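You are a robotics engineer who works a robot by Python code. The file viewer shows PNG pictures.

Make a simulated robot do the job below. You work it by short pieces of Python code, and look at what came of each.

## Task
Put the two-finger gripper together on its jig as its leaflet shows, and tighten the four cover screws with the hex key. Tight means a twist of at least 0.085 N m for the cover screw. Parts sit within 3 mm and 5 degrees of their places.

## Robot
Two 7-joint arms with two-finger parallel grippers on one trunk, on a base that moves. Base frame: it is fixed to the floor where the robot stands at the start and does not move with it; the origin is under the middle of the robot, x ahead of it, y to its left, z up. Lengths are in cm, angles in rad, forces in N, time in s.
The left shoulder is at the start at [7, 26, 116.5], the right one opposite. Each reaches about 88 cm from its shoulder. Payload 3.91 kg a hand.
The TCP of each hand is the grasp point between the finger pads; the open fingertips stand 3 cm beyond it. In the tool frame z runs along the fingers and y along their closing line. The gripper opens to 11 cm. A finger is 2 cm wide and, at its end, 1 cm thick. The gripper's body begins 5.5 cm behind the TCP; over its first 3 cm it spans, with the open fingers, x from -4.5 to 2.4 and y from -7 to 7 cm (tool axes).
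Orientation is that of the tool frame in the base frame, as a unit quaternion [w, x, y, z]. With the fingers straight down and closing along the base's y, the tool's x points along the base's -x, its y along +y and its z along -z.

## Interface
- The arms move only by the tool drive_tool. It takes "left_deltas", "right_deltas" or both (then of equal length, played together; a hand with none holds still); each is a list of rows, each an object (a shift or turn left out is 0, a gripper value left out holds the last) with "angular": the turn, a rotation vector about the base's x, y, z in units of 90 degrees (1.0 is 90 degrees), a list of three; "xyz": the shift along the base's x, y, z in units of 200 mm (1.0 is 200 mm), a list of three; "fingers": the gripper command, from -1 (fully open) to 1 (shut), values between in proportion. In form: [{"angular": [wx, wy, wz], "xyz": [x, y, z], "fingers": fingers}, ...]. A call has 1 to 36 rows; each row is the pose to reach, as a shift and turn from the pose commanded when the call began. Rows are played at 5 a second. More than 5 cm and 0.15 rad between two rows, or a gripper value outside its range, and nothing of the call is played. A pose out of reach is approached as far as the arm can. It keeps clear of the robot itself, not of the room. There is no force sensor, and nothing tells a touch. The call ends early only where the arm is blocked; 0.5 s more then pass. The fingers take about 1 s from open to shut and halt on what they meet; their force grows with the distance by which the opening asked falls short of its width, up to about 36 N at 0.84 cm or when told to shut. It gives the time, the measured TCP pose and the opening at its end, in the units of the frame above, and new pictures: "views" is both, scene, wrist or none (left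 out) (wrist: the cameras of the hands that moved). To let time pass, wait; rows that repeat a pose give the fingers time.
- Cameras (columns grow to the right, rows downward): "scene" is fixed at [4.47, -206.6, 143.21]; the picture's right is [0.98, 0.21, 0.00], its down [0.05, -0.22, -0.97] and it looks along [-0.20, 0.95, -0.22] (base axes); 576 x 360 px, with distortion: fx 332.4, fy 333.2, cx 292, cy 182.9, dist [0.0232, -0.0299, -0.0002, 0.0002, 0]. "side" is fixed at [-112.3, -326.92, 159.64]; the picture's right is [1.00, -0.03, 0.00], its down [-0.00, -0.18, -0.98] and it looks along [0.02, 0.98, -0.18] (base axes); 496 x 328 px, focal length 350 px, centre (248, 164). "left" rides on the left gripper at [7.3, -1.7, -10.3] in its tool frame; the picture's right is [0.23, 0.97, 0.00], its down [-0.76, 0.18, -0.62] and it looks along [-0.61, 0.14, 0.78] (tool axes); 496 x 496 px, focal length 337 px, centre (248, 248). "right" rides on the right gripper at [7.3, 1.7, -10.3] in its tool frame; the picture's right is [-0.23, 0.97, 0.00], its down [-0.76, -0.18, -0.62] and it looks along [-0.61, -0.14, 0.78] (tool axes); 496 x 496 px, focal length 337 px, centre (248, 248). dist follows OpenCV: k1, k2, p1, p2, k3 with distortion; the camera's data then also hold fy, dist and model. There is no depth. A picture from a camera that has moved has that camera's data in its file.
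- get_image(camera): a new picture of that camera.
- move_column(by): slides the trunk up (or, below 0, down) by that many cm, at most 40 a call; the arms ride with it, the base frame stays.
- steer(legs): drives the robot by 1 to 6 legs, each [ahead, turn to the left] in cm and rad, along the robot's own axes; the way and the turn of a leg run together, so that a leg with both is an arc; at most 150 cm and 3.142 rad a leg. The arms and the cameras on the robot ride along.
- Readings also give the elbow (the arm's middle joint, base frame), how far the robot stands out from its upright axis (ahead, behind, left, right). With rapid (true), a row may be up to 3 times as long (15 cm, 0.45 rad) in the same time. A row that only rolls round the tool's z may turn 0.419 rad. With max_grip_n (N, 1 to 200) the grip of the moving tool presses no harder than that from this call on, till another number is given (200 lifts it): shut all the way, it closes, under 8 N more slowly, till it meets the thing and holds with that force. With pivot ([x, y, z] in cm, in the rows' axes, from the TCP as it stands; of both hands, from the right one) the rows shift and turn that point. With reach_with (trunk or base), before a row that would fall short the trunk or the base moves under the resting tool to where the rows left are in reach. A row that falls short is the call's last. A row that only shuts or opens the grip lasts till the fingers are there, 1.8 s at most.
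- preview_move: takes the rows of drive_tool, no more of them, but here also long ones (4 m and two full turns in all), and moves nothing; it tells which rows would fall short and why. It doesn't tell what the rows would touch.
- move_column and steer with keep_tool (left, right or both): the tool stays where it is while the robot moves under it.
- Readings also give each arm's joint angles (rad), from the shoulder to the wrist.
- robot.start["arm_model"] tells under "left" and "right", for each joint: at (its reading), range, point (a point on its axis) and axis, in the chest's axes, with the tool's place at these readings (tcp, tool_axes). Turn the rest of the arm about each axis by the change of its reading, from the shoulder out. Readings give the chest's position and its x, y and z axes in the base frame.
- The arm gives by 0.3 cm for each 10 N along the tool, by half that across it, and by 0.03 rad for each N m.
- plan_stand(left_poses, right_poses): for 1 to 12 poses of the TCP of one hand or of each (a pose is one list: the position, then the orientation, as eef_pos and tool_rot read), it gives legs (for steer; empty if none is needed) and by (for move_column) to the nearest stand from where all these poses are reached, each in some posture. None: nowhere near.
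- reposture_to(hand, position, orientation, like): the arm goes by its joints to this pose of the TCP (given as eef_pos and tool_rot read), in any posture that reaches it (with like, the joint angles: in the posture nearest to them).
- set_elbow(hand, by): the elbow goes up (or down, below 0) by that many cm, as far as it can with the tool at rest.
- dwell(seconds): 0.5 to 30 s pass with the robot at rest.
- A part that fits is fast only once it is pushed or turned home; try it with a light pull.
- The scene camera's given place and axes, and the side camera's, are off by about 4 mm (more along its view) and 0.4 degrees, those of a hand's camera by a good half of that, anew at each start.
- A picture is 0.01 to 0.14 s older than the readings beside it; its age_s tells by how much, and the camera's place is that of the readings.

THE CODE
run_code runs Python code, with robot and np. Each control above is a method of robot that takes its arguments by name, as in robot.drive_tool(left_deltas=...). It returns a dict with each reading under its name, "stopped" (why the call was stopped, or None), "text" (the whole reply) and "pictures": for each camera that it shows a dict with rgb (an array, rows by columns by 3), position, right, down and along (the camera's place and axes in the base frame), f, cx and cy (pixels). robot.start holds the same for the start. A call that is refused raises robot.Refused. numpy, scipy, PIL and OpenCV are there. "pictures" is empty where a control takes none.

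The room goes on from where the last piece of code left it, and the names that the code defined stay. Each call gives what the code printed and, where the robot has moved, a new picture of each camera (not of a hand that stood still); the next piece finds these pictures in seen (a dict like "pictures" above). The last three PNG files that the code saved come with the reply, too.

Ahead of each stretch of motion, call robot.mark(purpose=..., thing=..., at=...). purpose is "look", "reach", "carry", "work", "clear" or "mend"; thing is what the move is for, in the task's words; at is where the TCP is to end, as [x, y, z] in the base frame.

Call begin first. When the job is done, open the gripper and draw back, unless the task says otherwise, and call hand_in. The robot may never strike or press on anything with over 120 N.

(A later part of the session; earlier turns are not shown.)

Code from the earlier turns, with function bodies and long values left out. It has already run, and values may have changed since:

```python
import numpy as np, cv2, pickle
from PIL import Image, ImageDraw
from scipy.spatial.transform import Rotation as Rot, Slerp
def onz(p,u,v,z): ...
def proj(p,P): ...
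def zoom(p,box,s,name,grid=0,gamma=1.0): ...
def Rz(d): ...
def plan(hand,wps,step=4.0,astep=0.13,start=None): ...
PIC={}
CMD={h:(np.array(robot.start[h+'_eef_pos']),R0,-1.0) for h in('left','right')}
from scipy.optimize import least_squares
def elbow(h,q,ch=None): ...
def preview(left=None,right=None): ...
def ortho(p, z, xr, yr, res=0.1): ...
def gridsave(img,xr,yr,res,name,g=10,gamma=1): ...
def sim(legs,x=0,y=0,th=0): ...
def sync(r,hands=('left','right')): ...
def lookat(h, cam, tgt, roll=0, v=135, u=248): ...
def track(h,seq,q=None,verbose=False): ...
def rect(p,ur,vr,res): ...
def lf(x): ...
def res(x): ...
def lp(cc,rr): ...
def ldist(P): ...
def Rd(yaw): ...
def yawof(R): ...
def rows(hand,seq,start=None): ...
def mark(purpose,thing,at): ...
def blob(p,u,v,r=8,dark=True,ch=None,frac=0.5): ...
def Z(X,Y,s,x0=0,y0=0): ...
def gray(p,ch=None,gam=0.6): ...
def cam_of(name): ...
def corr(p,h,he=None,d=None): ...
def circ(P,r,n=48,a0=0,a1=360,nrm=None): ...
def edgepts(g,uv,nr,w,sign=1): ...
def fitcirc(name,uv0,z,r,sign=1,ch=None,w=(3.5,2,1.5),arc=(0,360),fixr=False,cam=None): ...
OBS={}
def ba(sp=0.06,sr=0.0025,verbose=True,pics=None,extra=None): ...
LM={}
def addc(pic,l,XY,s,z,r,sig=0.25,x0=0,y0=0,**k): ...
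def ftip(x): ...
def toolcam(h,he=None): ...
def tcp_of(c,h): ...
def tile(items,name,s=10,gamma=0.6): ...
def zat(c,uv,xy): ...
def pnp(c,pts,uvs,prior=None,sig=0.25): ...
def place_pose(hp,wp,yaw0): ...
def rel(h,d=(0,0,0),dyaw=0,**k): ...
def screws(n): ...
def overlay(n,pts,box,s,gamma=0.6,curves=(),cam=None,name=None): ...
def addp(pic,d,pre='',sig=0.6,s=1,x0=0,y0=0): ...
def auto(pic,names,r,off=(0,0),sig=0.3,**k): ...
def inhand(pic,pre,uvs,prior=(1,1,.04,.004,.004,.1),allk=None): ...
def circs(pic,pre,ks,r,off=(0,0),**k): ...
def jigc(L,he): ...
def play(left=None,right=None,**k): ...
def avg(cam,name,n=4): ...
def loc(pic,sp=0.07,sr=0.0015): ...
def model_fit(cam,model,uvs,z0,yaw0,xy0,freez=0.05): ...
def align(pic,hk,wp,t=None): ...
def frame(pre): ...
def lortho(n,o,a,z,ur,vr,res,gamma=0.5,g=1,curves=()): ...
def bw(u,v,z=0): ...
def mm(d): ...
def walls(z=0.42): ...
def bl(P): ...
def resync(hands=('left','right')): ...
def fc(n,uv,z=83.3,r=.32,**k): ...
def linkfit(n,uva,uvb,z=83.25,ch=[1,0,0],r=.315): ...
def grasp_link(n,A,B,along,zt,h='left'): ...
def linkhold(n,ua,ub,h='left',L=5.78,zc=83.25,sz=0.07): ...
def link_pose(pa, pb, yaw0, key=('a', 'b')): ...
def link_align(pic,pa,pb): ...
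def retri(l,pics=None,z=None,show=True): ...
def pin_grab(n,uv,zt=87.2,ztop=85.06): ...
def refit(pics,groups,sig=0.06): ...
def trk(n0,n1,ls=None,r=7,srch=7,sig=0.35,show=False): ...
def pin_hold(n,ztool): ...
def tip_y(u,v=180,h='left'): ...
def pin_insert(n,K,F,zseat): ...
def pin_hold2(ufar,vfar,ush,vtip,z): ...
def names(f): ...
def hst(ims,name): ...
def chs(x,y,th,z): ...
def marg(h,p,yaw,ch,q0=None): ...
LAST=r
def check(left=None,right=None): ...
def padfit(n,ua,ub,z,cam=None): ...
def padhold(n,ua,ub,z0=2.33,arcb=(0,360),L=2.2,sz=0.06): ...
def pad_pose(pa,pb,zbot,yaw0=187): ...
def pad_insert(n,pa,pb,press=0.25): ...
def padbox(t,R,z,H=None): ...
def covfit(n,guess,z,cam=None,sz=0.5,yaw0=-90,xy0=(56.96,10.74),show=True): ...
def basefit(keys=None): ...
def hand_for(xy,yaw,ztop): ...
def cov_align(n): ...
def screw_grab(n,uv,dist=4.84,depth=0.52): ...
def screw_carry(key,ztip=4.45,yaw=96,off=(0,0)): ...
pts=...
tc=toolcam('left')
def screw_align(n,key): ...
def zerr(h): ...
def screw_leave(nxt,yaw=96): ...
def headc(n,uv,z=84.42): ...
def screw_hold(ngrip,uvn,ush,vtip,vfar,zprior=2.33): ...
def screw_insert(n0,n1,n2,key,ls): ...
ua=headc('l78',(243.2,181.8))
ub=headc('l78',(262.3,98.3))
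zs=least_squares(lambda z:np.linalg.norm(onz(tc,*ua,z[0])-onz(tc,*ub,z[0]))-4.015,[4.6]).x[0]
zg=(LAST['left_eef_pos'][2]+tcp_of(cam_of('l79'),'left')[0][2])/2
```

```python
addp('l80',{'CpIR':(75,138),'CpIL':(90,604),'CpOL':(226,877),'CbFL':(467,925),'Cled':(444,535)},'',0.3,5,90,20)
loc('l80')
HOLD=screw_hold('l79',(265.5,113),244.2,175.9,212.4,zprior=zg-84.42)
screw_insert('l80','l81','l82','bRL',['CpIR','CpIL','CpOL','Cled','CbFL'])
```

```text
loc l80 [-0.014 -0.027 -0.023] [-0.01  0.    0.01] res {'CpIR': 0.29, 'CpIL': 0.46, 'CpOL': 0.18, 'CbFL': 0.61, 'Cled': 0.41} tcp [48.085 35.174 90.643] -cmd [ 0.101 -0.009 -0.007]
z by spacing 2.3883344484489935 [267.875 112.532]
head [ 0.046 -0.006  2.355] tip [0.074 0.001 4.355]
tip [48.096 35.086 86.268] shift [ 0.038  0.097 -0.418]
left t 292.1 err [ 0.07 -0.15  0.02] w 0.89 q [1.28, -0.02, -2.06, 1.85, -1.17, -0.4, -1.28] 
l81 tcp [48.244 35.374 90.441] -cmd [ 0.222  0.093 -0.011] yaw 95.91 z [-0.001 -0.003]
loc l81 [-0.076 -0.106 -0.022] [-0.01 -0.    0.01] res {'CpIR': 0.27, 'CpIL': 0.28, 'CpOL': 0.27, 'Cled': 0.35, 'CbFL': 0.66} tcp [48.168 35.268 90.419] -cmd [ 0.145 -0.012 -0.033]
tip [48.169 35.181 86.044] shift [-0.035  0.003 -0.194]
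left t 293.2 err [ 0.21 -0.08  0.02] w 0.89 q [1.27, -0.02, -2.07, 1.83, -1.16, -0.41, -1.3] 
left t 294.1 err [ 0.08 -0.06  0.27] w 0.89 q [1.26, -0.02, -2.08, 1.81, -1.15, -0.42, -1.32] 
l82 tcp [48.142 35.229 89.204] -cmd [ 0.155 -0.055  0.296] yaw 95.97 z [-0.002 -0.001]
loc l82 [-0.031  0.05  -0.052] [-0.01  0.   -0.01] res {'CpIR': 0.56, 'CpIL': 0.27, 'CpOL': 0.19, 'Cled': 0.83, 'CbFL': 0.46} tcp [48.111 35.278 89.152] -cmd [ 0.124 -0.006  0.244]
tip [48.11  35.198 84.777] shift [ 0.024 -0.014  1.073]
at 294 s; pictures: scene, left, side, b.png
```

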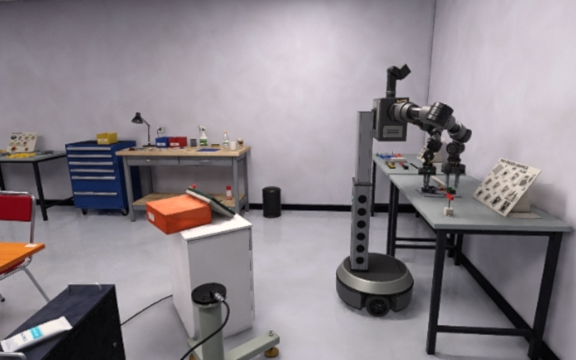

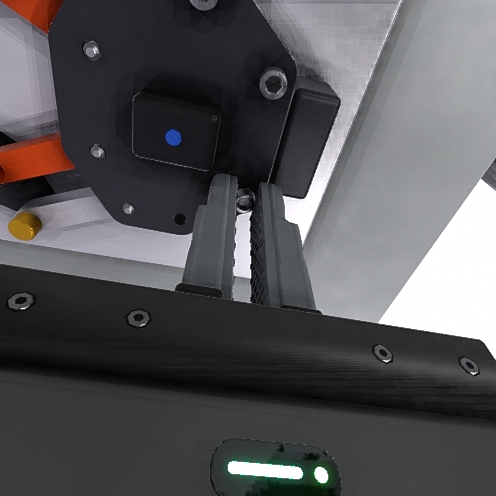

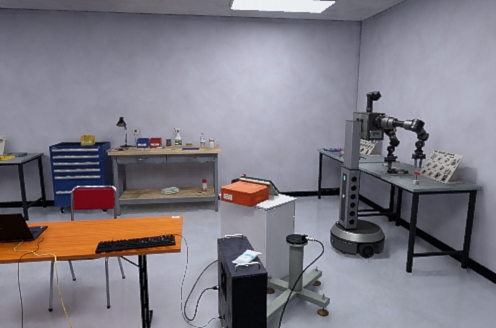

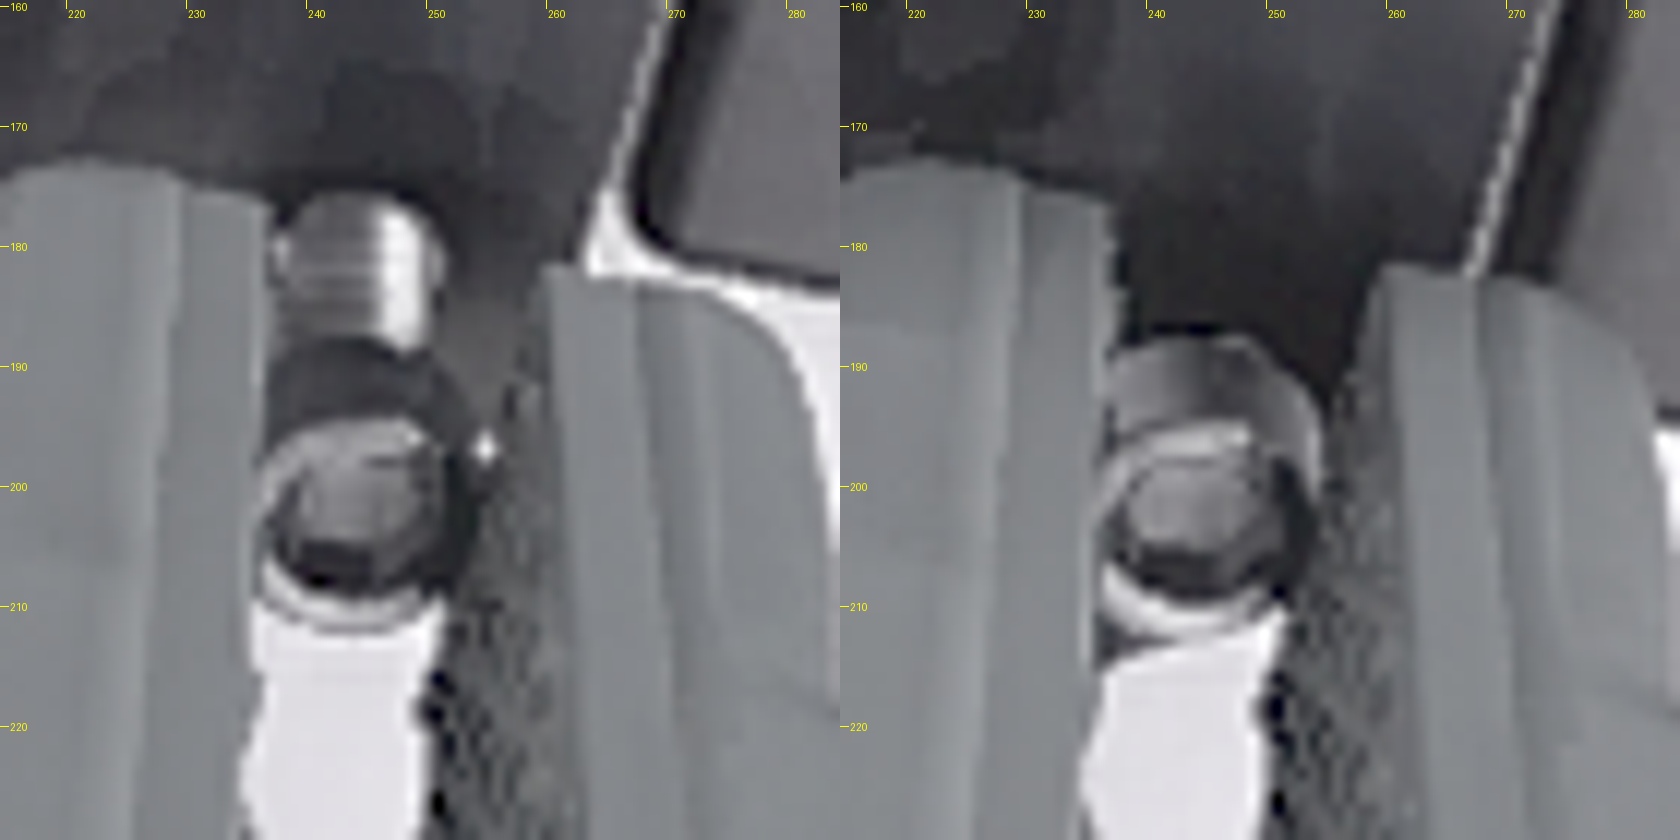

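```python
if screw_leave((65.08,53.96)):
    avg('left','l83')
    zoom(PIC['l83'],(215,150,285,245),10,'a.png',10,0.6)
```

```text
left t 295.8 err [ 0.16 -0.05 -0.04] w 1.38 q [1.28, -0.02, -2.06, 1.84, -1.18, -0.41, -1.28] 
every row is in reach
left t 298.0 err [ 0.17 -0.16 -0.13] w 2.0 q [1.38, 0.34, -2.12, 1.42, -0.94, -0.09, -2.04] 
l83 tcp [65.382 54.019 88.925] -cmd [ 0.302  0.059 -0.075] yaw 95.95 z [-0.005 -0.002]
at 298 s; pictures: scene, left, side, a.png
```

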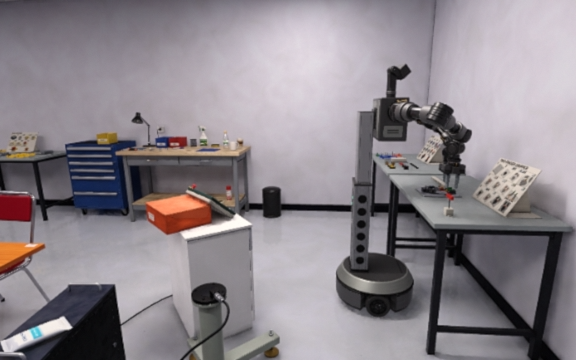

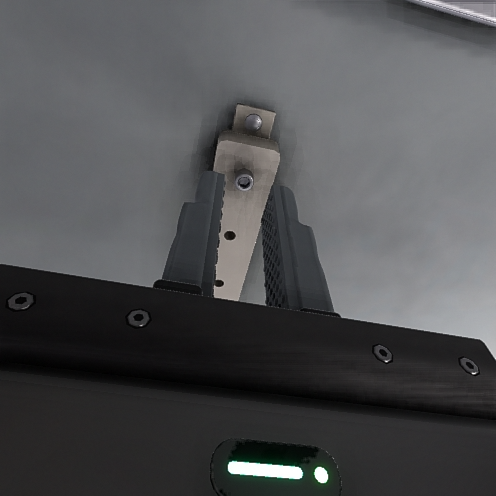

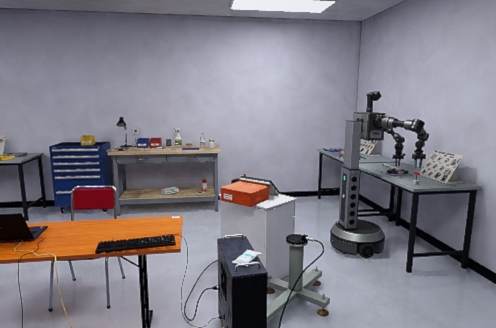

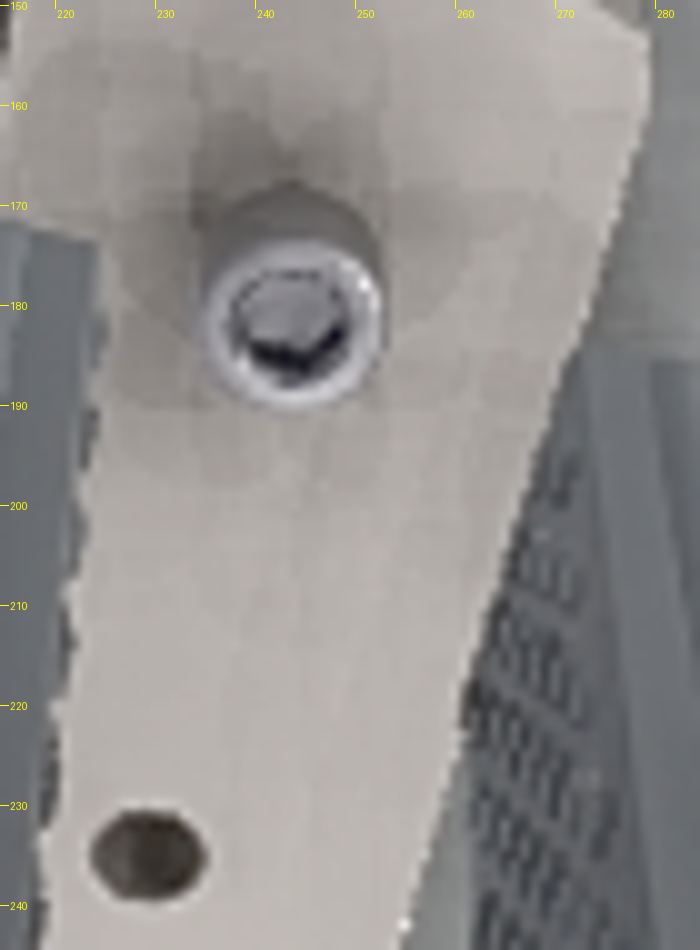

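```python
screw_grab('l83',(243.7,181.9),dist=4.56)
avg('left','l84'); zg=(LAST['left_eef_pos'][2]+tcp_of(cam_of('l84'),'left')[0][2])/2
if 0.8<LAST['left_gripper_width']<0.95 and screw_carry('bFL',ztip=4.25,off=(-0.12,0.08)):
    avg('left','l85')
    overlay('l85',pts,(110,0,420,240),5,gamma=0.5,name='a.png')
    hst([zoom(PIC[n],(215,160,285,230),12,'/tmp/t.bmp',10,0.5) for n in('l84','l85')],'b.png')
```

```text
(array([244.021, 181.824]), np.float64(0.44287307387433283), 0.22112318963641897, 48) (array([243.601, 182.222]), np.float64(0.32512214592032773), 0.17737820749939634, 46)
in tool [-0.072  0.014  4.56 ] move [-0.032  0.065 -2.22 ]
left t 299.5 err [0.03 0.08 0.05] w 0.88 q [1.34, 0.32, -2.13, 1.36, -0.91, -0.09, -2.06] 
l84 tcp [65.168 53.902 86.78 ] -cmd [ 0.12  -0.123 -0.   ] yaw 96.00 z [-0.003 -0.001]
every row is in reach
left t 302.6 err [ 0.21  0.   -0.05] w 0.87 q [1.31, 0.05, -2.06, 1.83, -1.14, -0.37, -1.38] 
l85 tcp [50.748 37.585 90.541] -cmd [ 0.222 -0.111 -0.109] yaw 96.03 z [-0.002 -0.004]
at 303 s; pictures: scene, left, side, a.png, b.png
```

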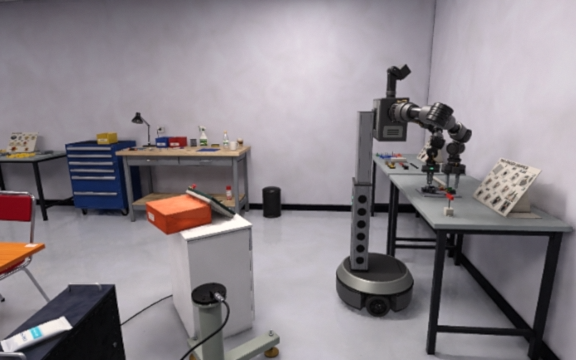

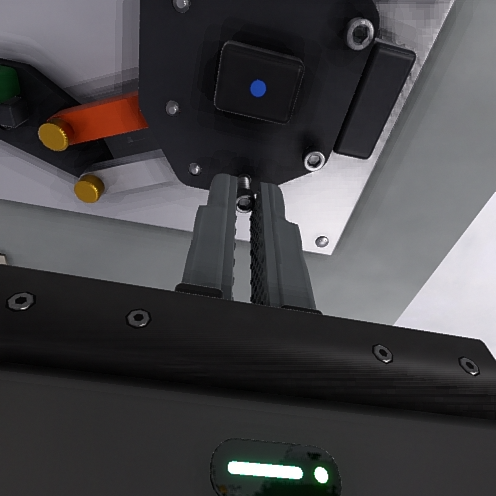

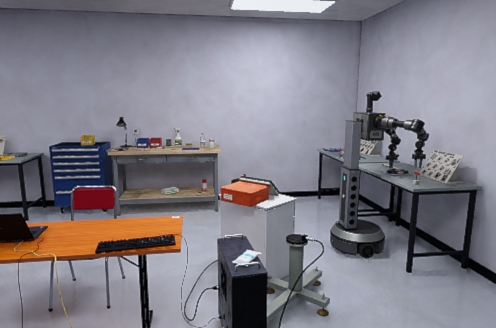

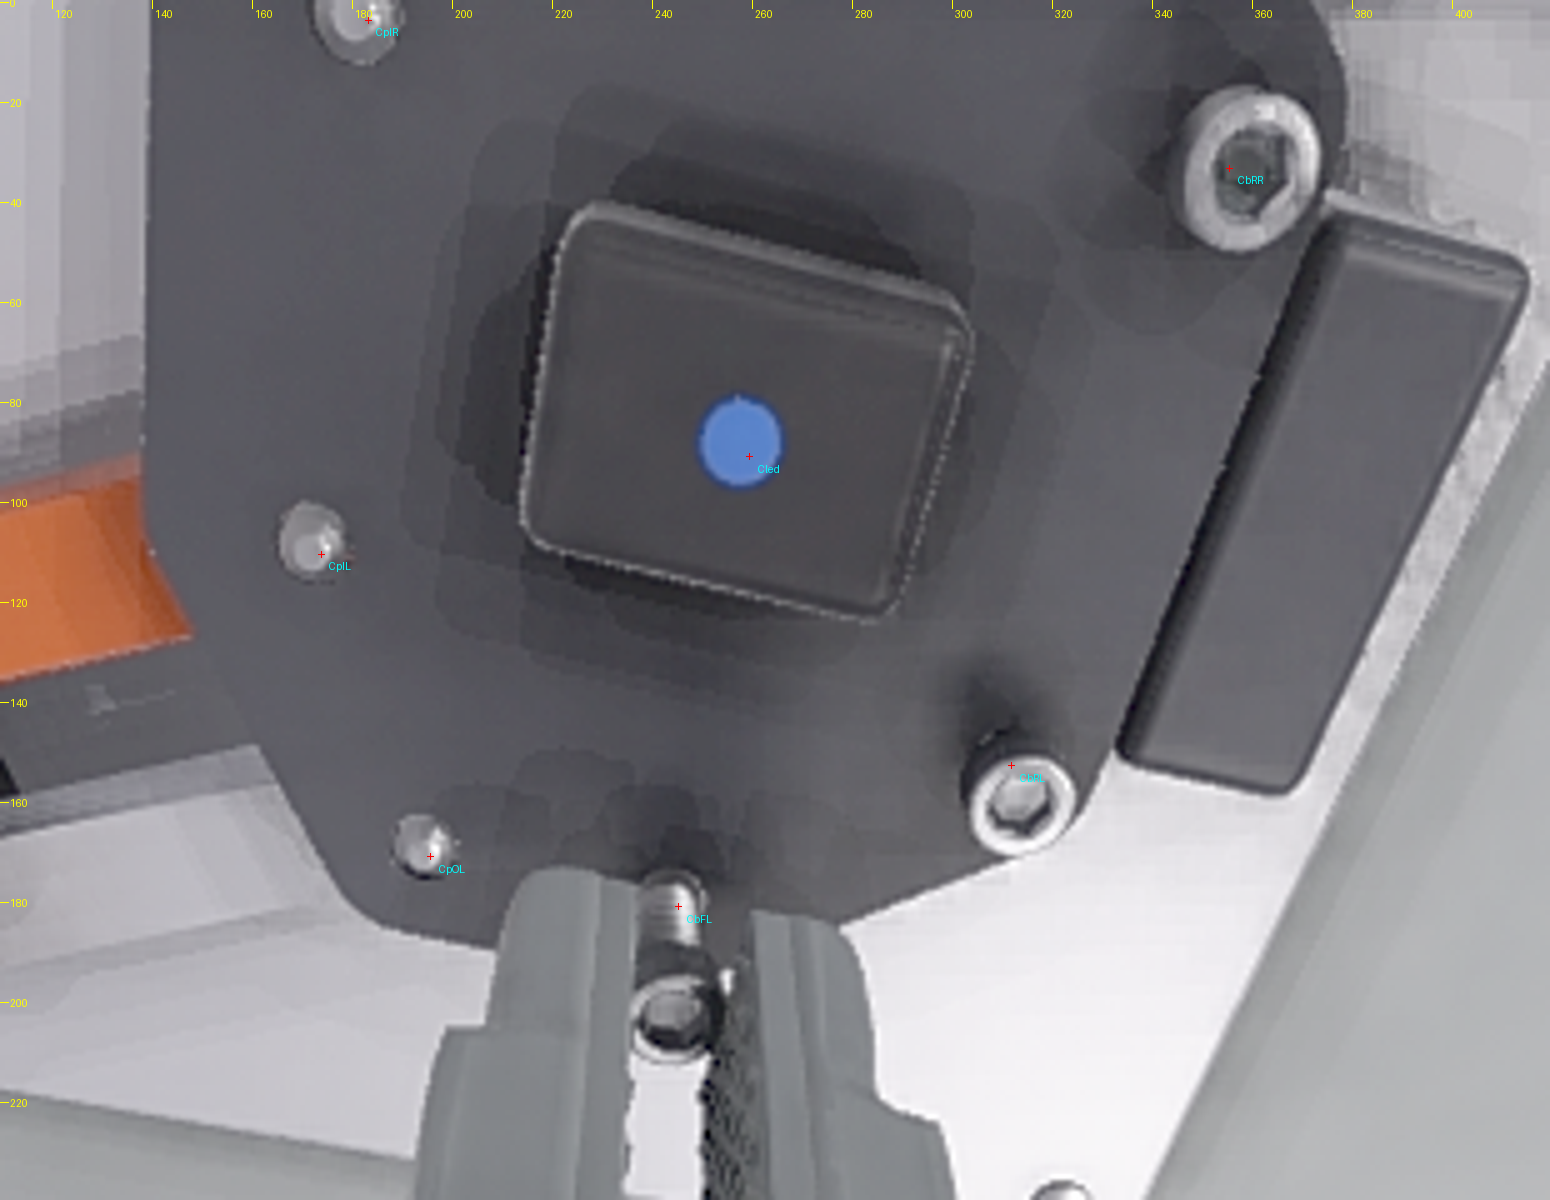

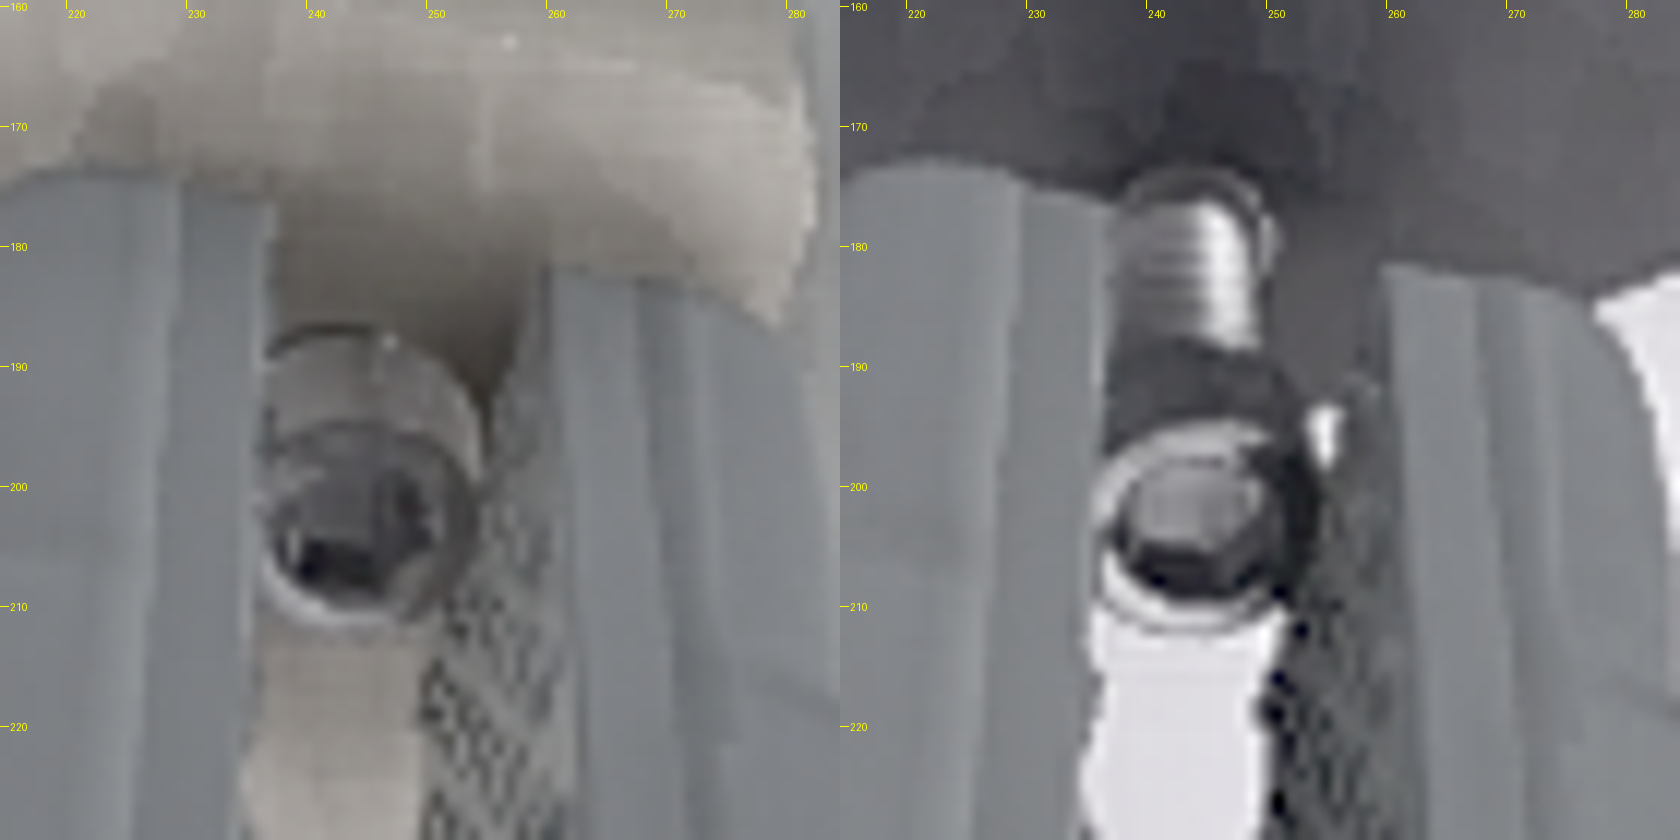

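```python
addp('l85',{'CpIL':(312,541),'CpOL':(424,846),'Cled':(741,441)},'',0.3,5,110,0); addp('l85',{'CpIR':(358,10)},'',0.7,5,110,0)
OBS[('l85','JsNL')]=(321.7,241.5,0.7); OBS[('l85','CbFL')]=(244.0,179.2,0.4)
loc('l85')
HOLD=screw_hold('l84',None,244.2,176.0,212.4,zprior=2.36)
HOLD['tip']=onz(tc,242.6,181.4,4.38); print(HOLD)
screw_insert('l85','l86','l87','bFL',['CpIR','CpIL','CpOL','Cled','JsNL'])
```

```text
loc l85 [-0.09   0.066  0.03 ] [-0.01 -0.   -0.  ] res {'CpIL': 0.22, 'CpOL': 0.2, 'Cled': 0.24, 'CpIR': 1.19, 'JsNL': 0.58, 'CbFL': 0.32} tcp [50.658 37.651 90.572] -cmd [ 0.132 -0.045 -0.078]
head [ 0.043 -0.006  2.36 ] tip [0.066 0.003 4.36 ]
{'top': array([ 0.043, -0.006,  2.36 ]), 'tip': array([ 0.038, -0.072,  4.38 ])}
tip [50.723 37.604 86.192] shift [-0.077  0.012 -0.342]
left t 303.2 err [ 0.01 -0.12 -0.13] w 0.87 q [1.31, 0.05, -2.06, 1.83, -1.14, -0.37, -1.38] 
l86 tcp [50.51  37.682 90.376] -cmd [ 0.061 -0.025 -0.153] yaw 96.03 z [-0.002 -0.003]
loc l86 [ 0.054 -0.021  0.026] [-0.01 -0.01  0.  ] res {'CpIL': 0.13, 'CpOL': 0.39, 'Cled': 0.26, 'JsNL': 0.38} tcp [50.564 37.661 90.401] -cmd [ 0.115 -0.046 -0.127]
tip [50.63  37.618 86.021] shift [ 0.016 -0.002 -0.171]
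left t 304.4 err [ 0.21 -0.09  0.2 ] w 0.87 q [1.3, 0.05, -2.07, 1.81, -1.13, -0.38, -1.4] 
l87 tcp [50.634 37.837 89.782] -cmd [ 0.17   0.131 -0.026] yaw 96.07 z [-0.004 -0.001]
loc l87 [-0.002 -0.112 -0.014] [-0.01 -0.01  0.  ] res {'CpIL': 0.26, 'CpOL': 0.34, 'Cled': 0.48, 'JsNL': 0.63} tcp [50.632 37.724 89.767] -cmd [ 0.167  0.019 -0.04 ]
tip [50.69  37.687 85.387] shift [-0.044 -0.072  0.463]
at 304 s; pictures: scene, left, side, b.png
```

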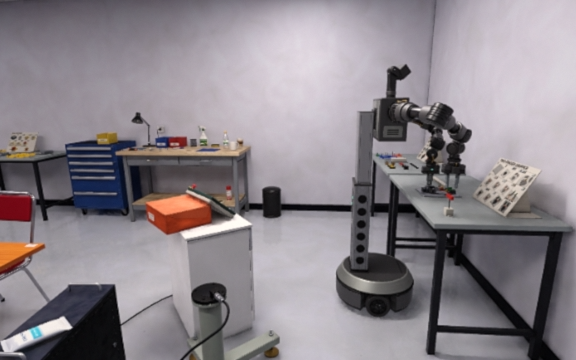

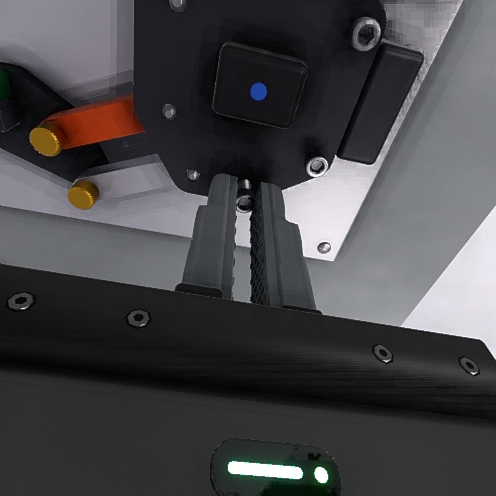

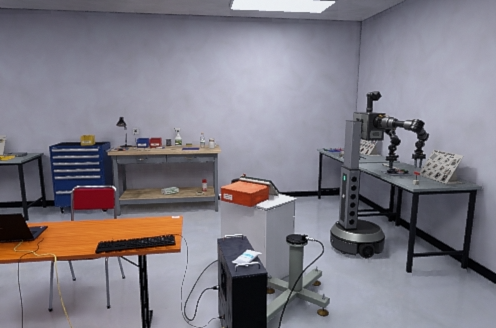

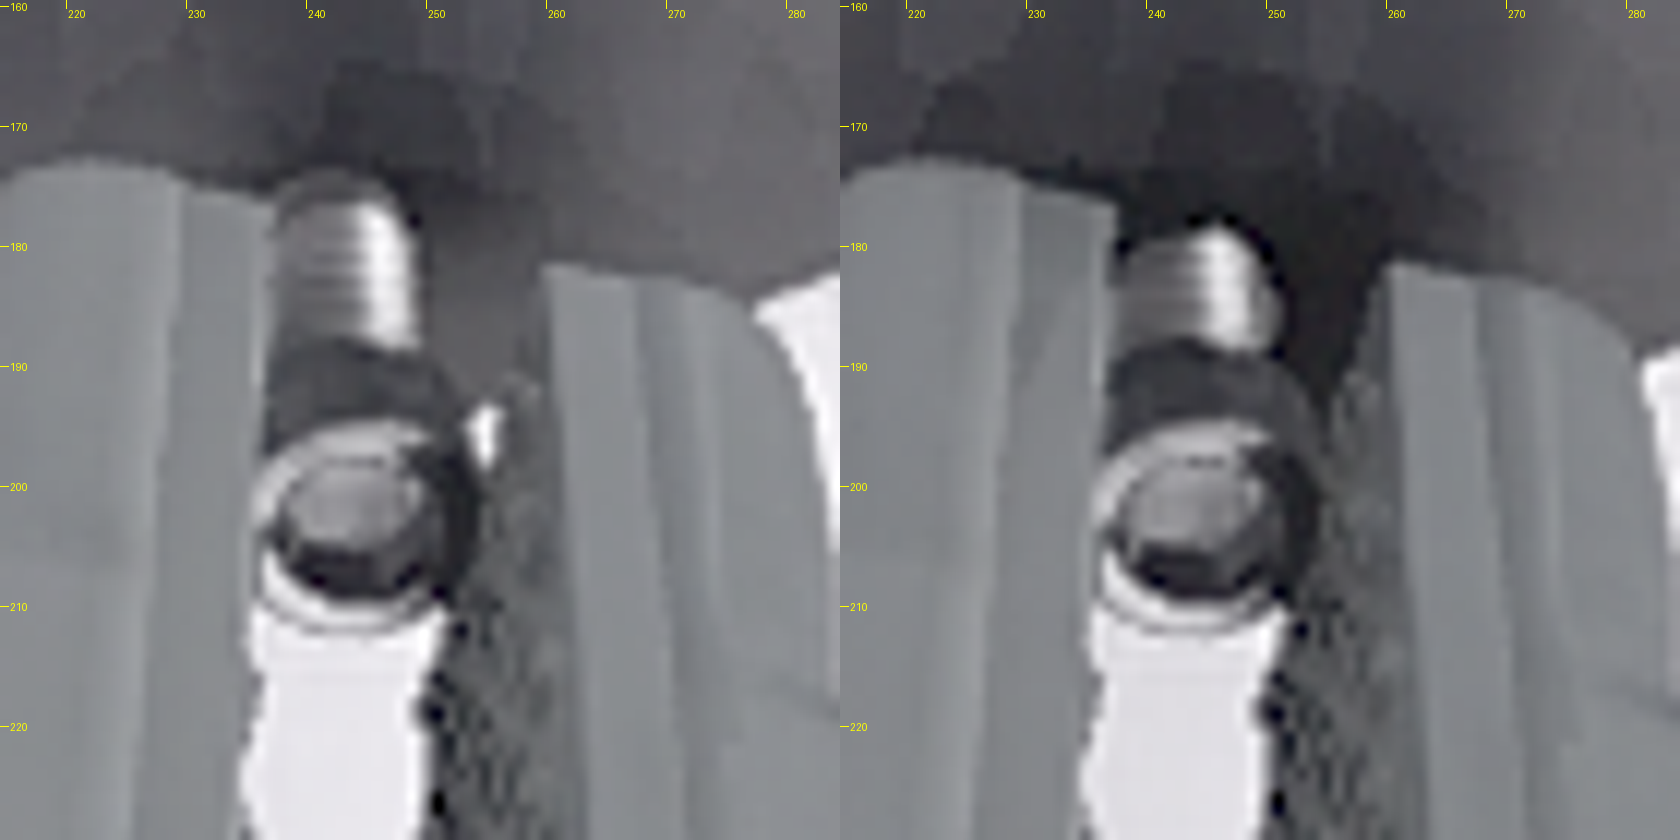

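```python
play(left=plan('left',[rel('left',(-0.02,-0.04,-0.78),step=0.26)]))
avg('left','l88'); trk('l85','l88',ls=['CpIR','CpIL','CpOL','Cled','JsNL']); loc('l88'); d=screw_align('l88','bFL')
zoom(PIC['l88'],(215,160,285,230),12,'b.png',10,0.5)
```

```text
left t 305.5 err [0.07 0.05 0.08] w 0.87 q [1.28, 0.05, -2.08, 1.79, -1.12, -0.38, -1.41] 
l88 tcp [50.695 37.721 89.036] -cmd [0.25  0.056 0.009] yaw 95.99 z [-0.004  0.001]
loc l88 [-0.063  0.029  0.013] [-0.01 -0.01  0.01] res {'CpIL': 0.42, 'CpOL': 0.48, 'Cled': 0.41, 'JsNL': 0.54} tcp [50.631 37.75  89.05 ] -cmd [0.187 0.085 0.022]
tip [50.689 37.722 84.669] shift [-0.043 -0.107  1.181]
at 306 s; pictures: scene, left, side, b.png
```

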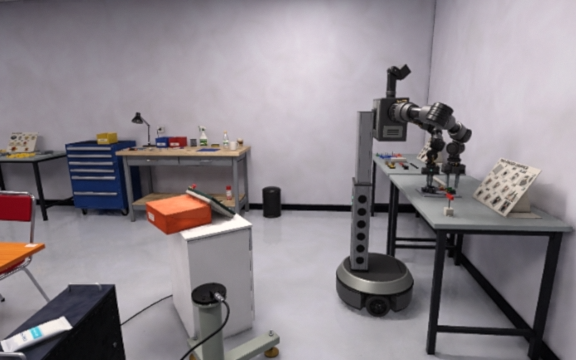

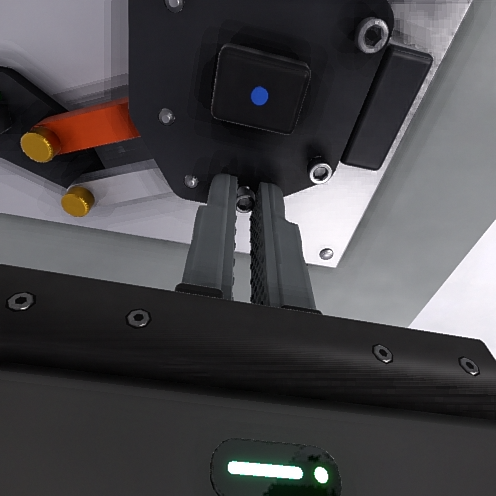

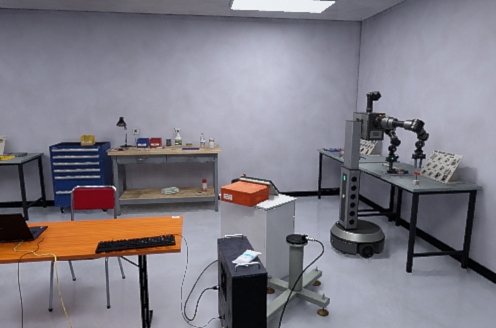

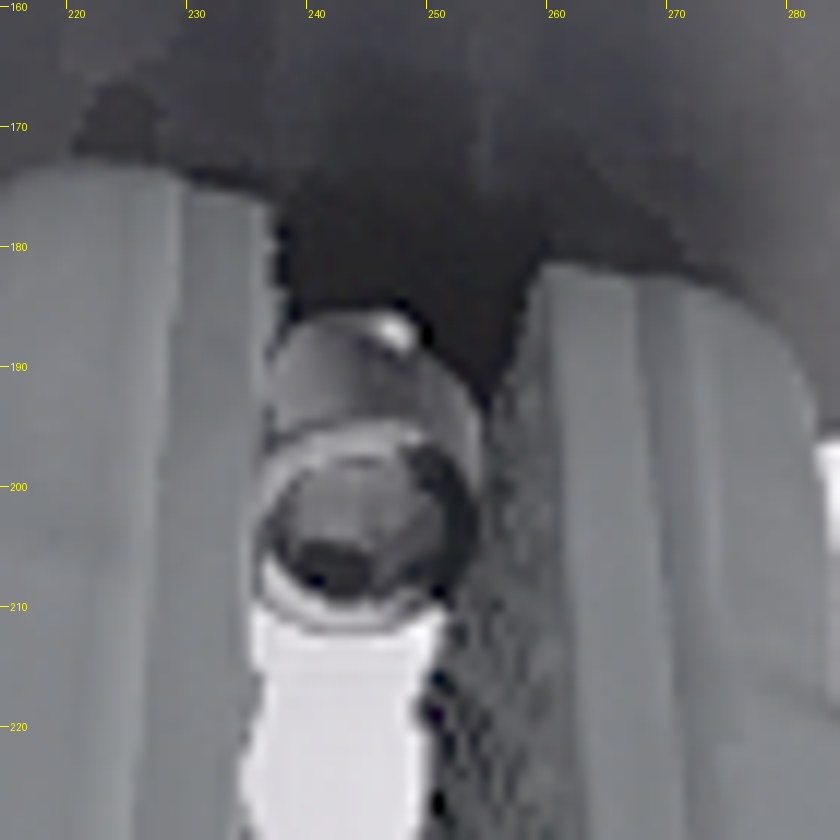

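```python
ua_=Rz(6.5).apply([1,0,0])
def Rob(th,yaw=96.5): return Rot.from_rotvec(-np.radians(th)*Rz(yaw-90).apply([1,0,0]))*Rd(yaw)
def virt(h,p,R):
    tc=toolcam(h); return dict(position=p+R.apply(tc['position']),right=R.apply(tc['right']),down=R.apply(tc['down']),along=R.apply(tc['along']),f=tc['f'],cx=tc['cx'],cy=tc['cy'])
for th,p,yaw in ((80,(49.5,44.5,90),96.5),(70,(49.5,44.5,89.5),96.5),(60,(49.5,46,89.5),96.5),(70,(47.5,44.5,89.5),110),(70,(46,43.5,89.5),125)):
    R=Rob(th,yaw); p=np.array(p,float); c=virt('left',p,R)
    seq=plan('left',[rel('left',(0,0,3)),dict(p=p+[0,0,3],R=R),dict(p=p)])
    q,m,e=track('left',seq)
    print(th,yaw,R.apply([0,0,1]).round(2),'cam',c['position'].round(1),'q',q.round(2),round(m,2),round(e,3),'elbow',np.round(elbow('left',q),1))
    print('   ',{k:proj(c,LM['C'+k]+[0,0,.8]).round().tolist() for k in('bFL','bRL','bRR','bFR')},[round(float((LM['C'+k]-c['position'])@c['along']),1) for k in('bFL','bFR')])
```

```text
80 96.5 [ 0.11 -0.98 -0.17] cam [50.1 53.8 99.4] q [ 0.67  0.78 -1.76  1.58  0.06  0.62 -2.55] 0.33 0.001 elbow [ 34.9  81.7 114.9]
    {'bFL': [231.0, 188.0], 'bRL': [274.0, 176.0], 'bRR': [274.0, 136.0], 'bFR': [238.0, 114.0]} [20.8, 26.9]
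70 96.5 [ 0.11 -0.93 -0.34] cam [ 50.3  52.  100.3] q [ 0.75  0.8  -1.79  1.68 -0.04  0.41 -2.55] 0.33 0.001 elbow [ 36.   82.5 116.6]
    {'bFL': [237.0, 160.0], 'bRL': [284.0, 145.0], 'bRR': [286.0, 96.0], 'bFR': [248.0, 69.0]} [19.9, 24.7]
60 96.5 [ 0.1  -0.86 -0.5 ] cam [ 50.5  51.6 101.5] q [ 0.82  0.84 -1.82  1.78 -0.15  0.22 -2.53] 0.33 0.001 elbow [ 36.7  83.7 118.8]
    {'bFL': [248.0, 118.0], 'bRL': [297.0, 101.0], 'bRR': [302.0, 44.0], 'bFR': [263.0, 11.0]} [19.7, 23.1]
70 110 [ 0.32 -0.88 -0.34] cam [ 46.5  52.  100.3] q [ 0.59  0.86 -1.77  1.81  0.18  0.19 -2.55] 0.33 0.001 elbow [ 31.6  83.6 115.2]
    {'bFL': [234.0, 152.0], 'bRL': [287.0, 147.0], 'bRR': [304.0, 103.0], 'bFR': [274.0, 73.0]} [20.2, 25.2]
70 125 [ 0.54 -0.77 -0.34] cam [ 43.1  50.5 100.3] q [ 0.42  0.84 -1.74  1.91  0.45 -0.02 -2.62] 0.33 0.001 elbow [ 27.8  82.6 112.5]
    {'bFL': [236.0, 153.0], 'bRL': [293.0, 159.0], 'bRR': [327.0, 122.0], 'bFR': [306.0, 89.0]} [20.2, 25.1]
at 306 s; pictures: none, as the robot has not moved
```

```python
p0=CMD['left'][0]+[0,0,0.12]; po=np.array([49.5,44.7,89.6])
s1=plan('left',[dict(p=p0),dict(w=1.35,hold=1),dict(p=p0+[0,0,1.4],step=1.4),dict(p=p0+[-0.2,2.0,2.6],R=Rob(15),w=4.0),dict(p=po+[0,0,0.8],R=Rob(58)),dict(p=po,R=Rob(70))])
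if check(left=s1):
    mark('clear','cover screw',po); play(left=s1)
    avg('left','l89',6)
    overlay('l89',pts,(140,20,380,220),6,gamma=0.5,name='a.png')
```

```text
every row is in reach
left t 309.3 err [ 0.1   0.15 -0.02] w 3.95 q [0.8, 0.79, -1.89, 1.67, 0.04, 0.42, -2.52] 
l89 tcp [49.654 44.841 89.484] -cmd [ 0.154  0.141 -0.116] yaw 96.13 z [ 0.103 -0.935]
at 309 s; pictures: scene, left, side, a.png
```

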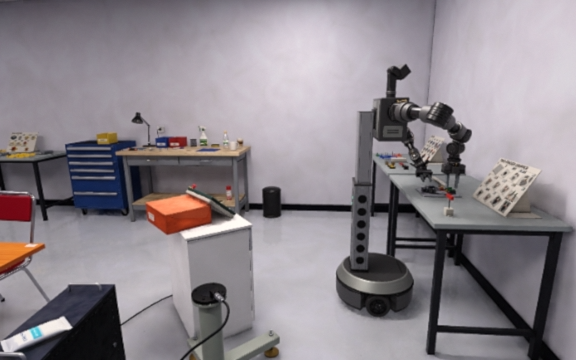

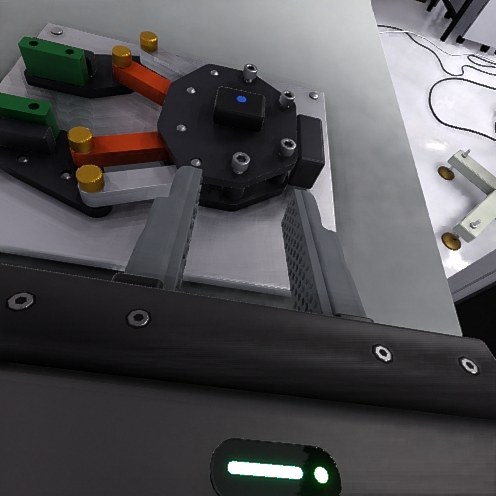

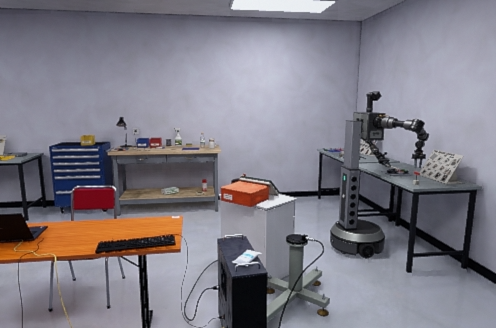

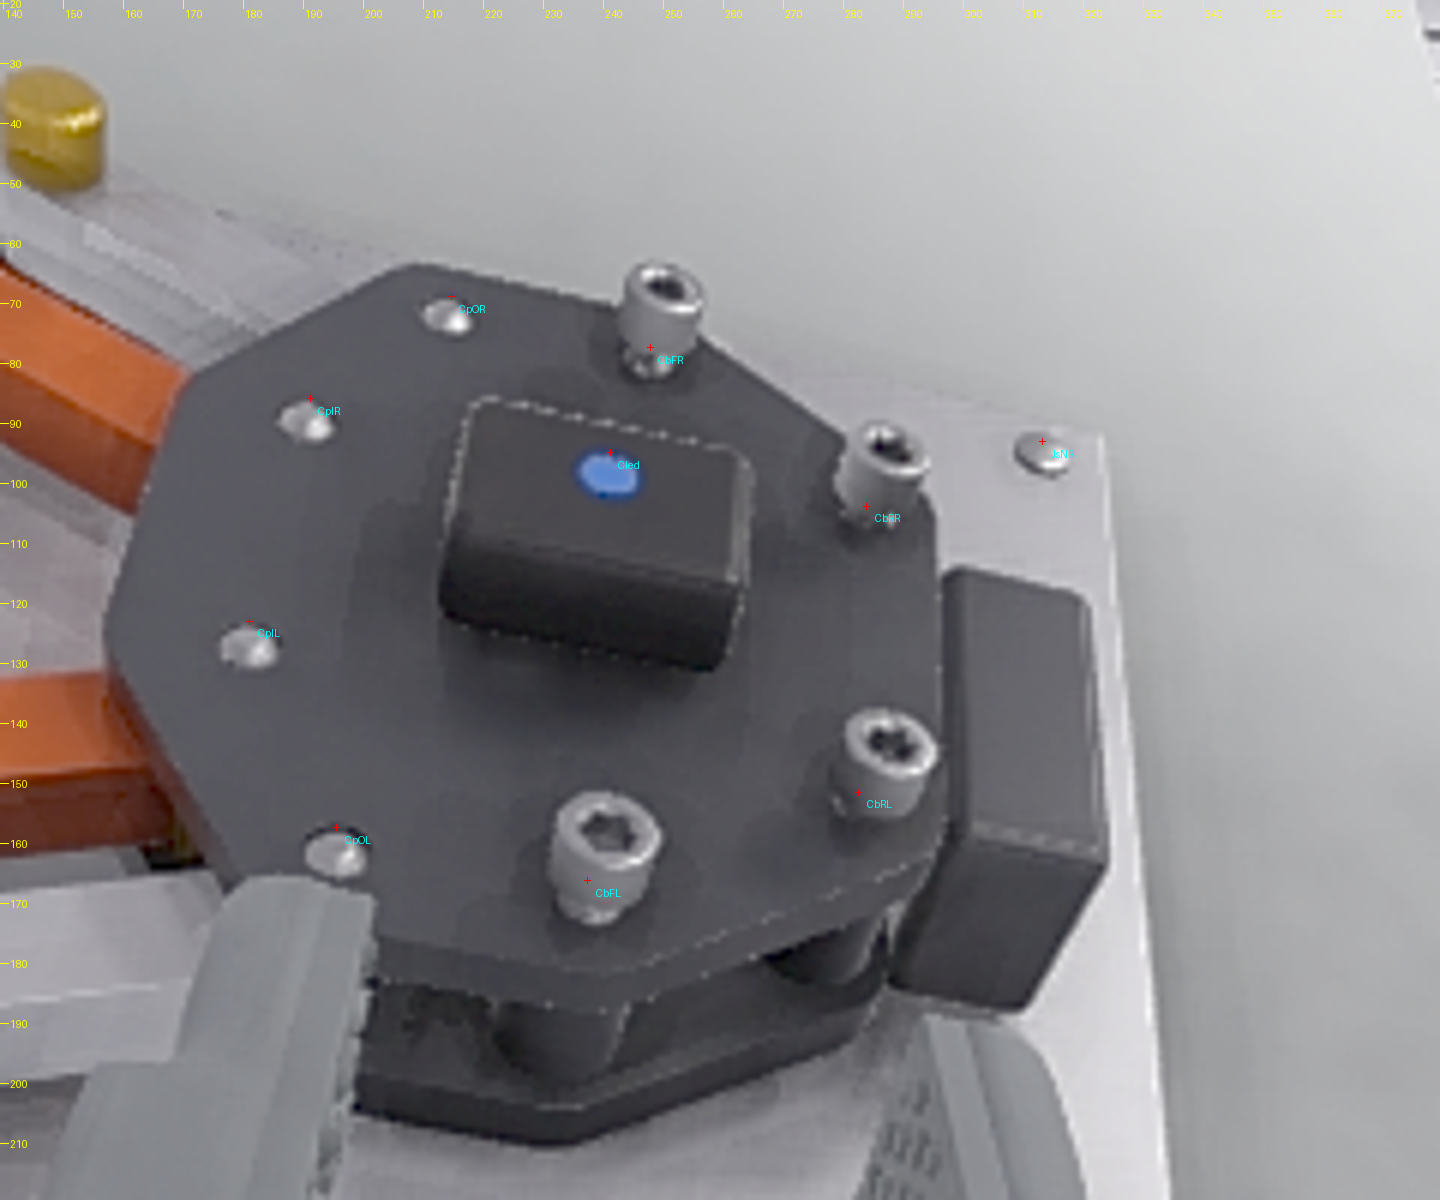

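```python
addp('l89',{'CpOR':(448,316),'CpIR':(307,421),'CpIL':(250,647),'CpOL':(336,853),'Cled':(608,475)},'',0.3,6,140,20); addp('l89',{'JsNR':(1042,455)},'',0.6,6,140,20)
for l in ('P1a','P1b','P2a','P2b'):
    print(l,proj(cam_of('l89'),LM[l]))
loc('l89',sp=0.12,sr=0.0015)
c=cam_of('l89')
H89={'bFR':Z(663,291,6,140,20),'bRR':Z(888,450,6,140,20),'bRL':Z(890,743,6,140,20),'bFL':Z(608,832,6,140,20)}
for k,uv in H89.items(): print(k,'z if on axis',round(zat(c,uv,LM['C'+k][:2]),3),onz(c,*uv,86.75)-LM['C'+k])
views={'bFR':['l75','l76','l77'],'bRR':['l80','l82','l85','l88'],'bRL':['l85','l86','l88']}
ims=[]
for k,ns in views.items():
    row=[np.array(lortho(n,LM['C'+k]*[1,1,0],0,86.75,(-0.7,0.7),(-0.7,0.7),0.0035,g=0.2,gamma=0.7)) for n in ns]
    while len(row)<4: row.append(row[0]*0)
    ims.append(np.hstack(row))
Image.fromarray(np.vstack(ims)).save('a.png')
```

```text
P1a [33.528 40.961]
P1b [69.34  49.269]
P2a [-8.71  94.742]
P2b [ 33.795 103.36 ]
loc l89 [ 0.065 -0.198  0.134] [ 0.01 -0.04 -0.07] res {'CpOR': 0.26, 'CpIR': 0.23, 'CpIL': 0.41, 'CpOL': 0.11, 'Cled': 0.16, 'JsNR': 0.44} tcp [49.719 44.643 89.618] -cmd [ 0.219 -0.057  0.018]
bFR z if on axis 86.827 [ 0.044 -0.131  0.9  ]
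bRR z if on axis 86.864 [ 0.029 -0.189  0.9  ]
bRL z if on axis 86.869 [-0.055 -0.145  0.9  ]
bFL z if on axis 86.858 [-0.014 -0.116  0.9  ]
at 309 s; pictures: a.png
```

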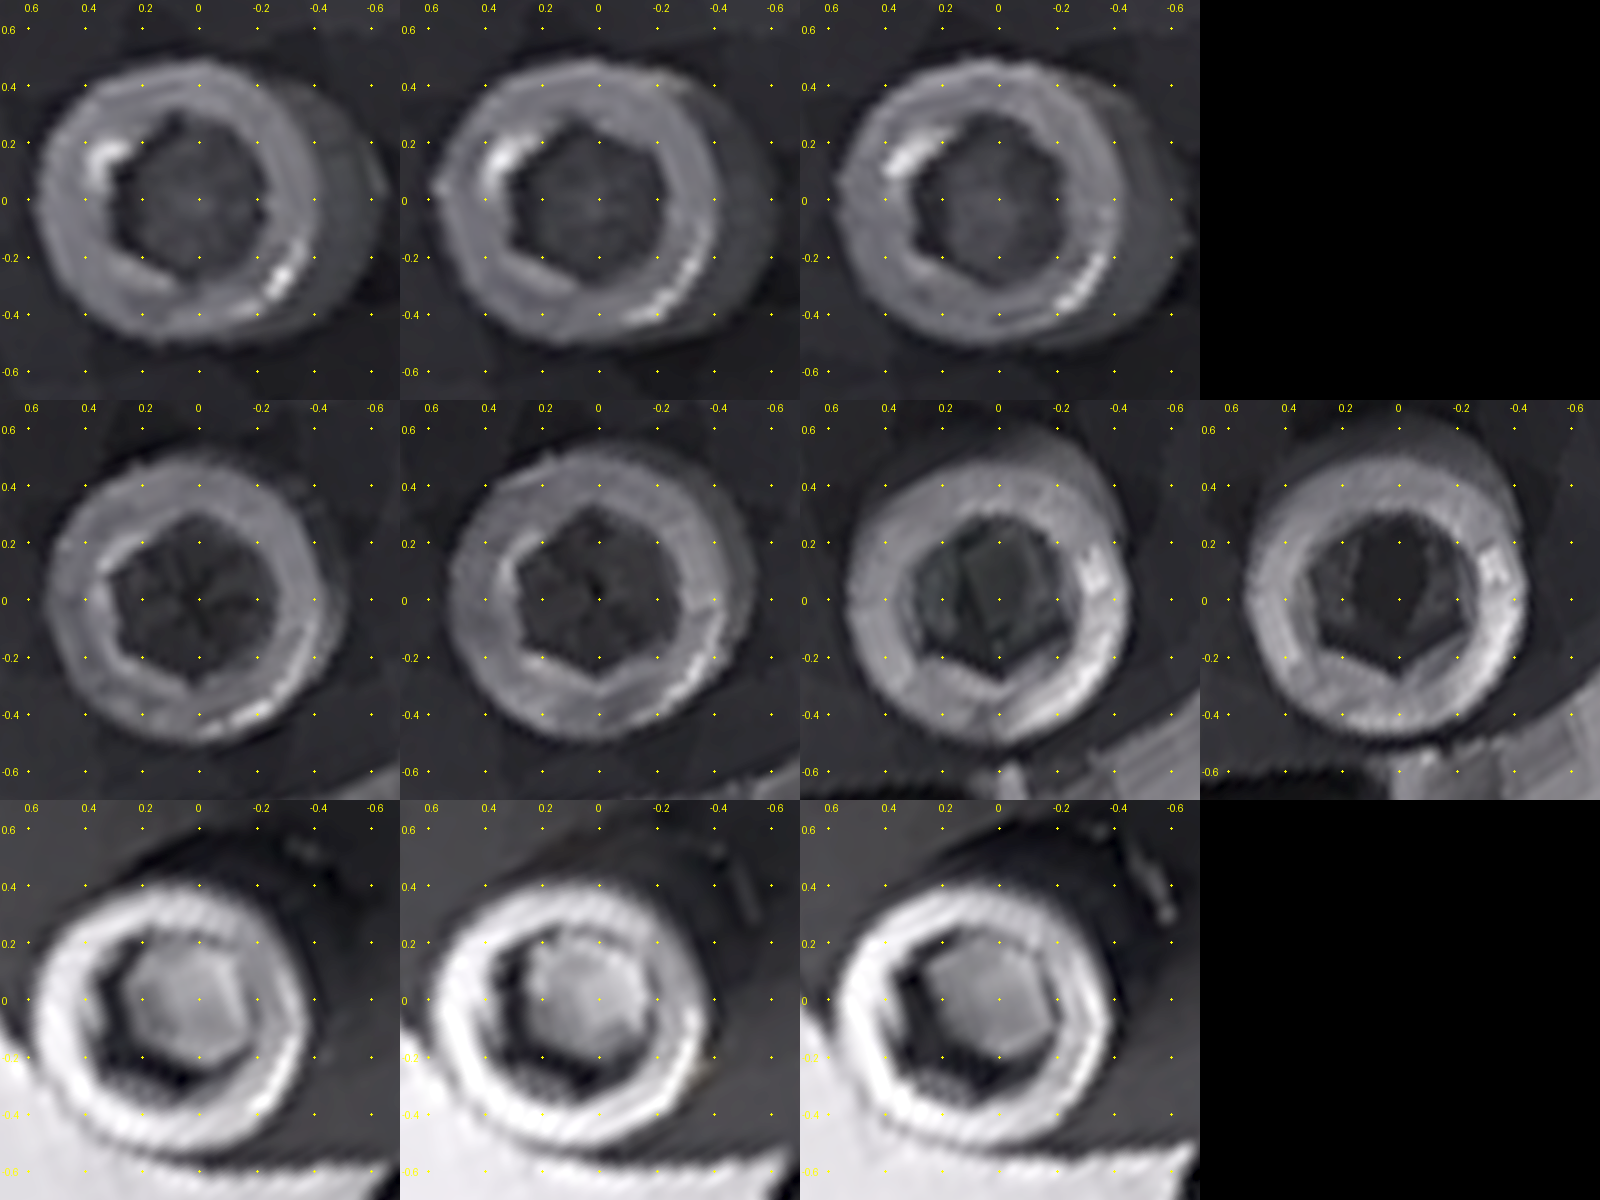

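```python
avg('right','r48',6)
hst([zoom(PIC['r15'],(0,0,130,140),6,'/tmp/t.bmp',10,0.7),zoom(PIC['r0'],(90,240,190,345),8,'/tmp/t.bmp',10,0.7)],'a.png')
hst([zoom(PIC['r23'],(406,120,496,280),5,'/tmp/t.bmp',10,0.7),zoom(PIC['r5'],(210,230,300,320),9,'/tmp/t.bmp',10,0.7),zoom(PIC['r48'],(195,40,290,225),5,'/tmp/t.bmp',10,0.7)],'b.png')
hst([lortho('r48',np.array([52.28,-14.59,0]),96,z,(-5,5),(-2,2),0.011,g=0.5,gamma=0.8) for z in (94.5,95,95.5)],'c.png')
```

```text
r48 tcp [ 52.295 -14.495 100.695] -cmd [ 0.095  0.105 -0.005] yaw -83.75 z [-0.005  0.003]
at 309 s; pictures: a.png, b.png, c.png
```

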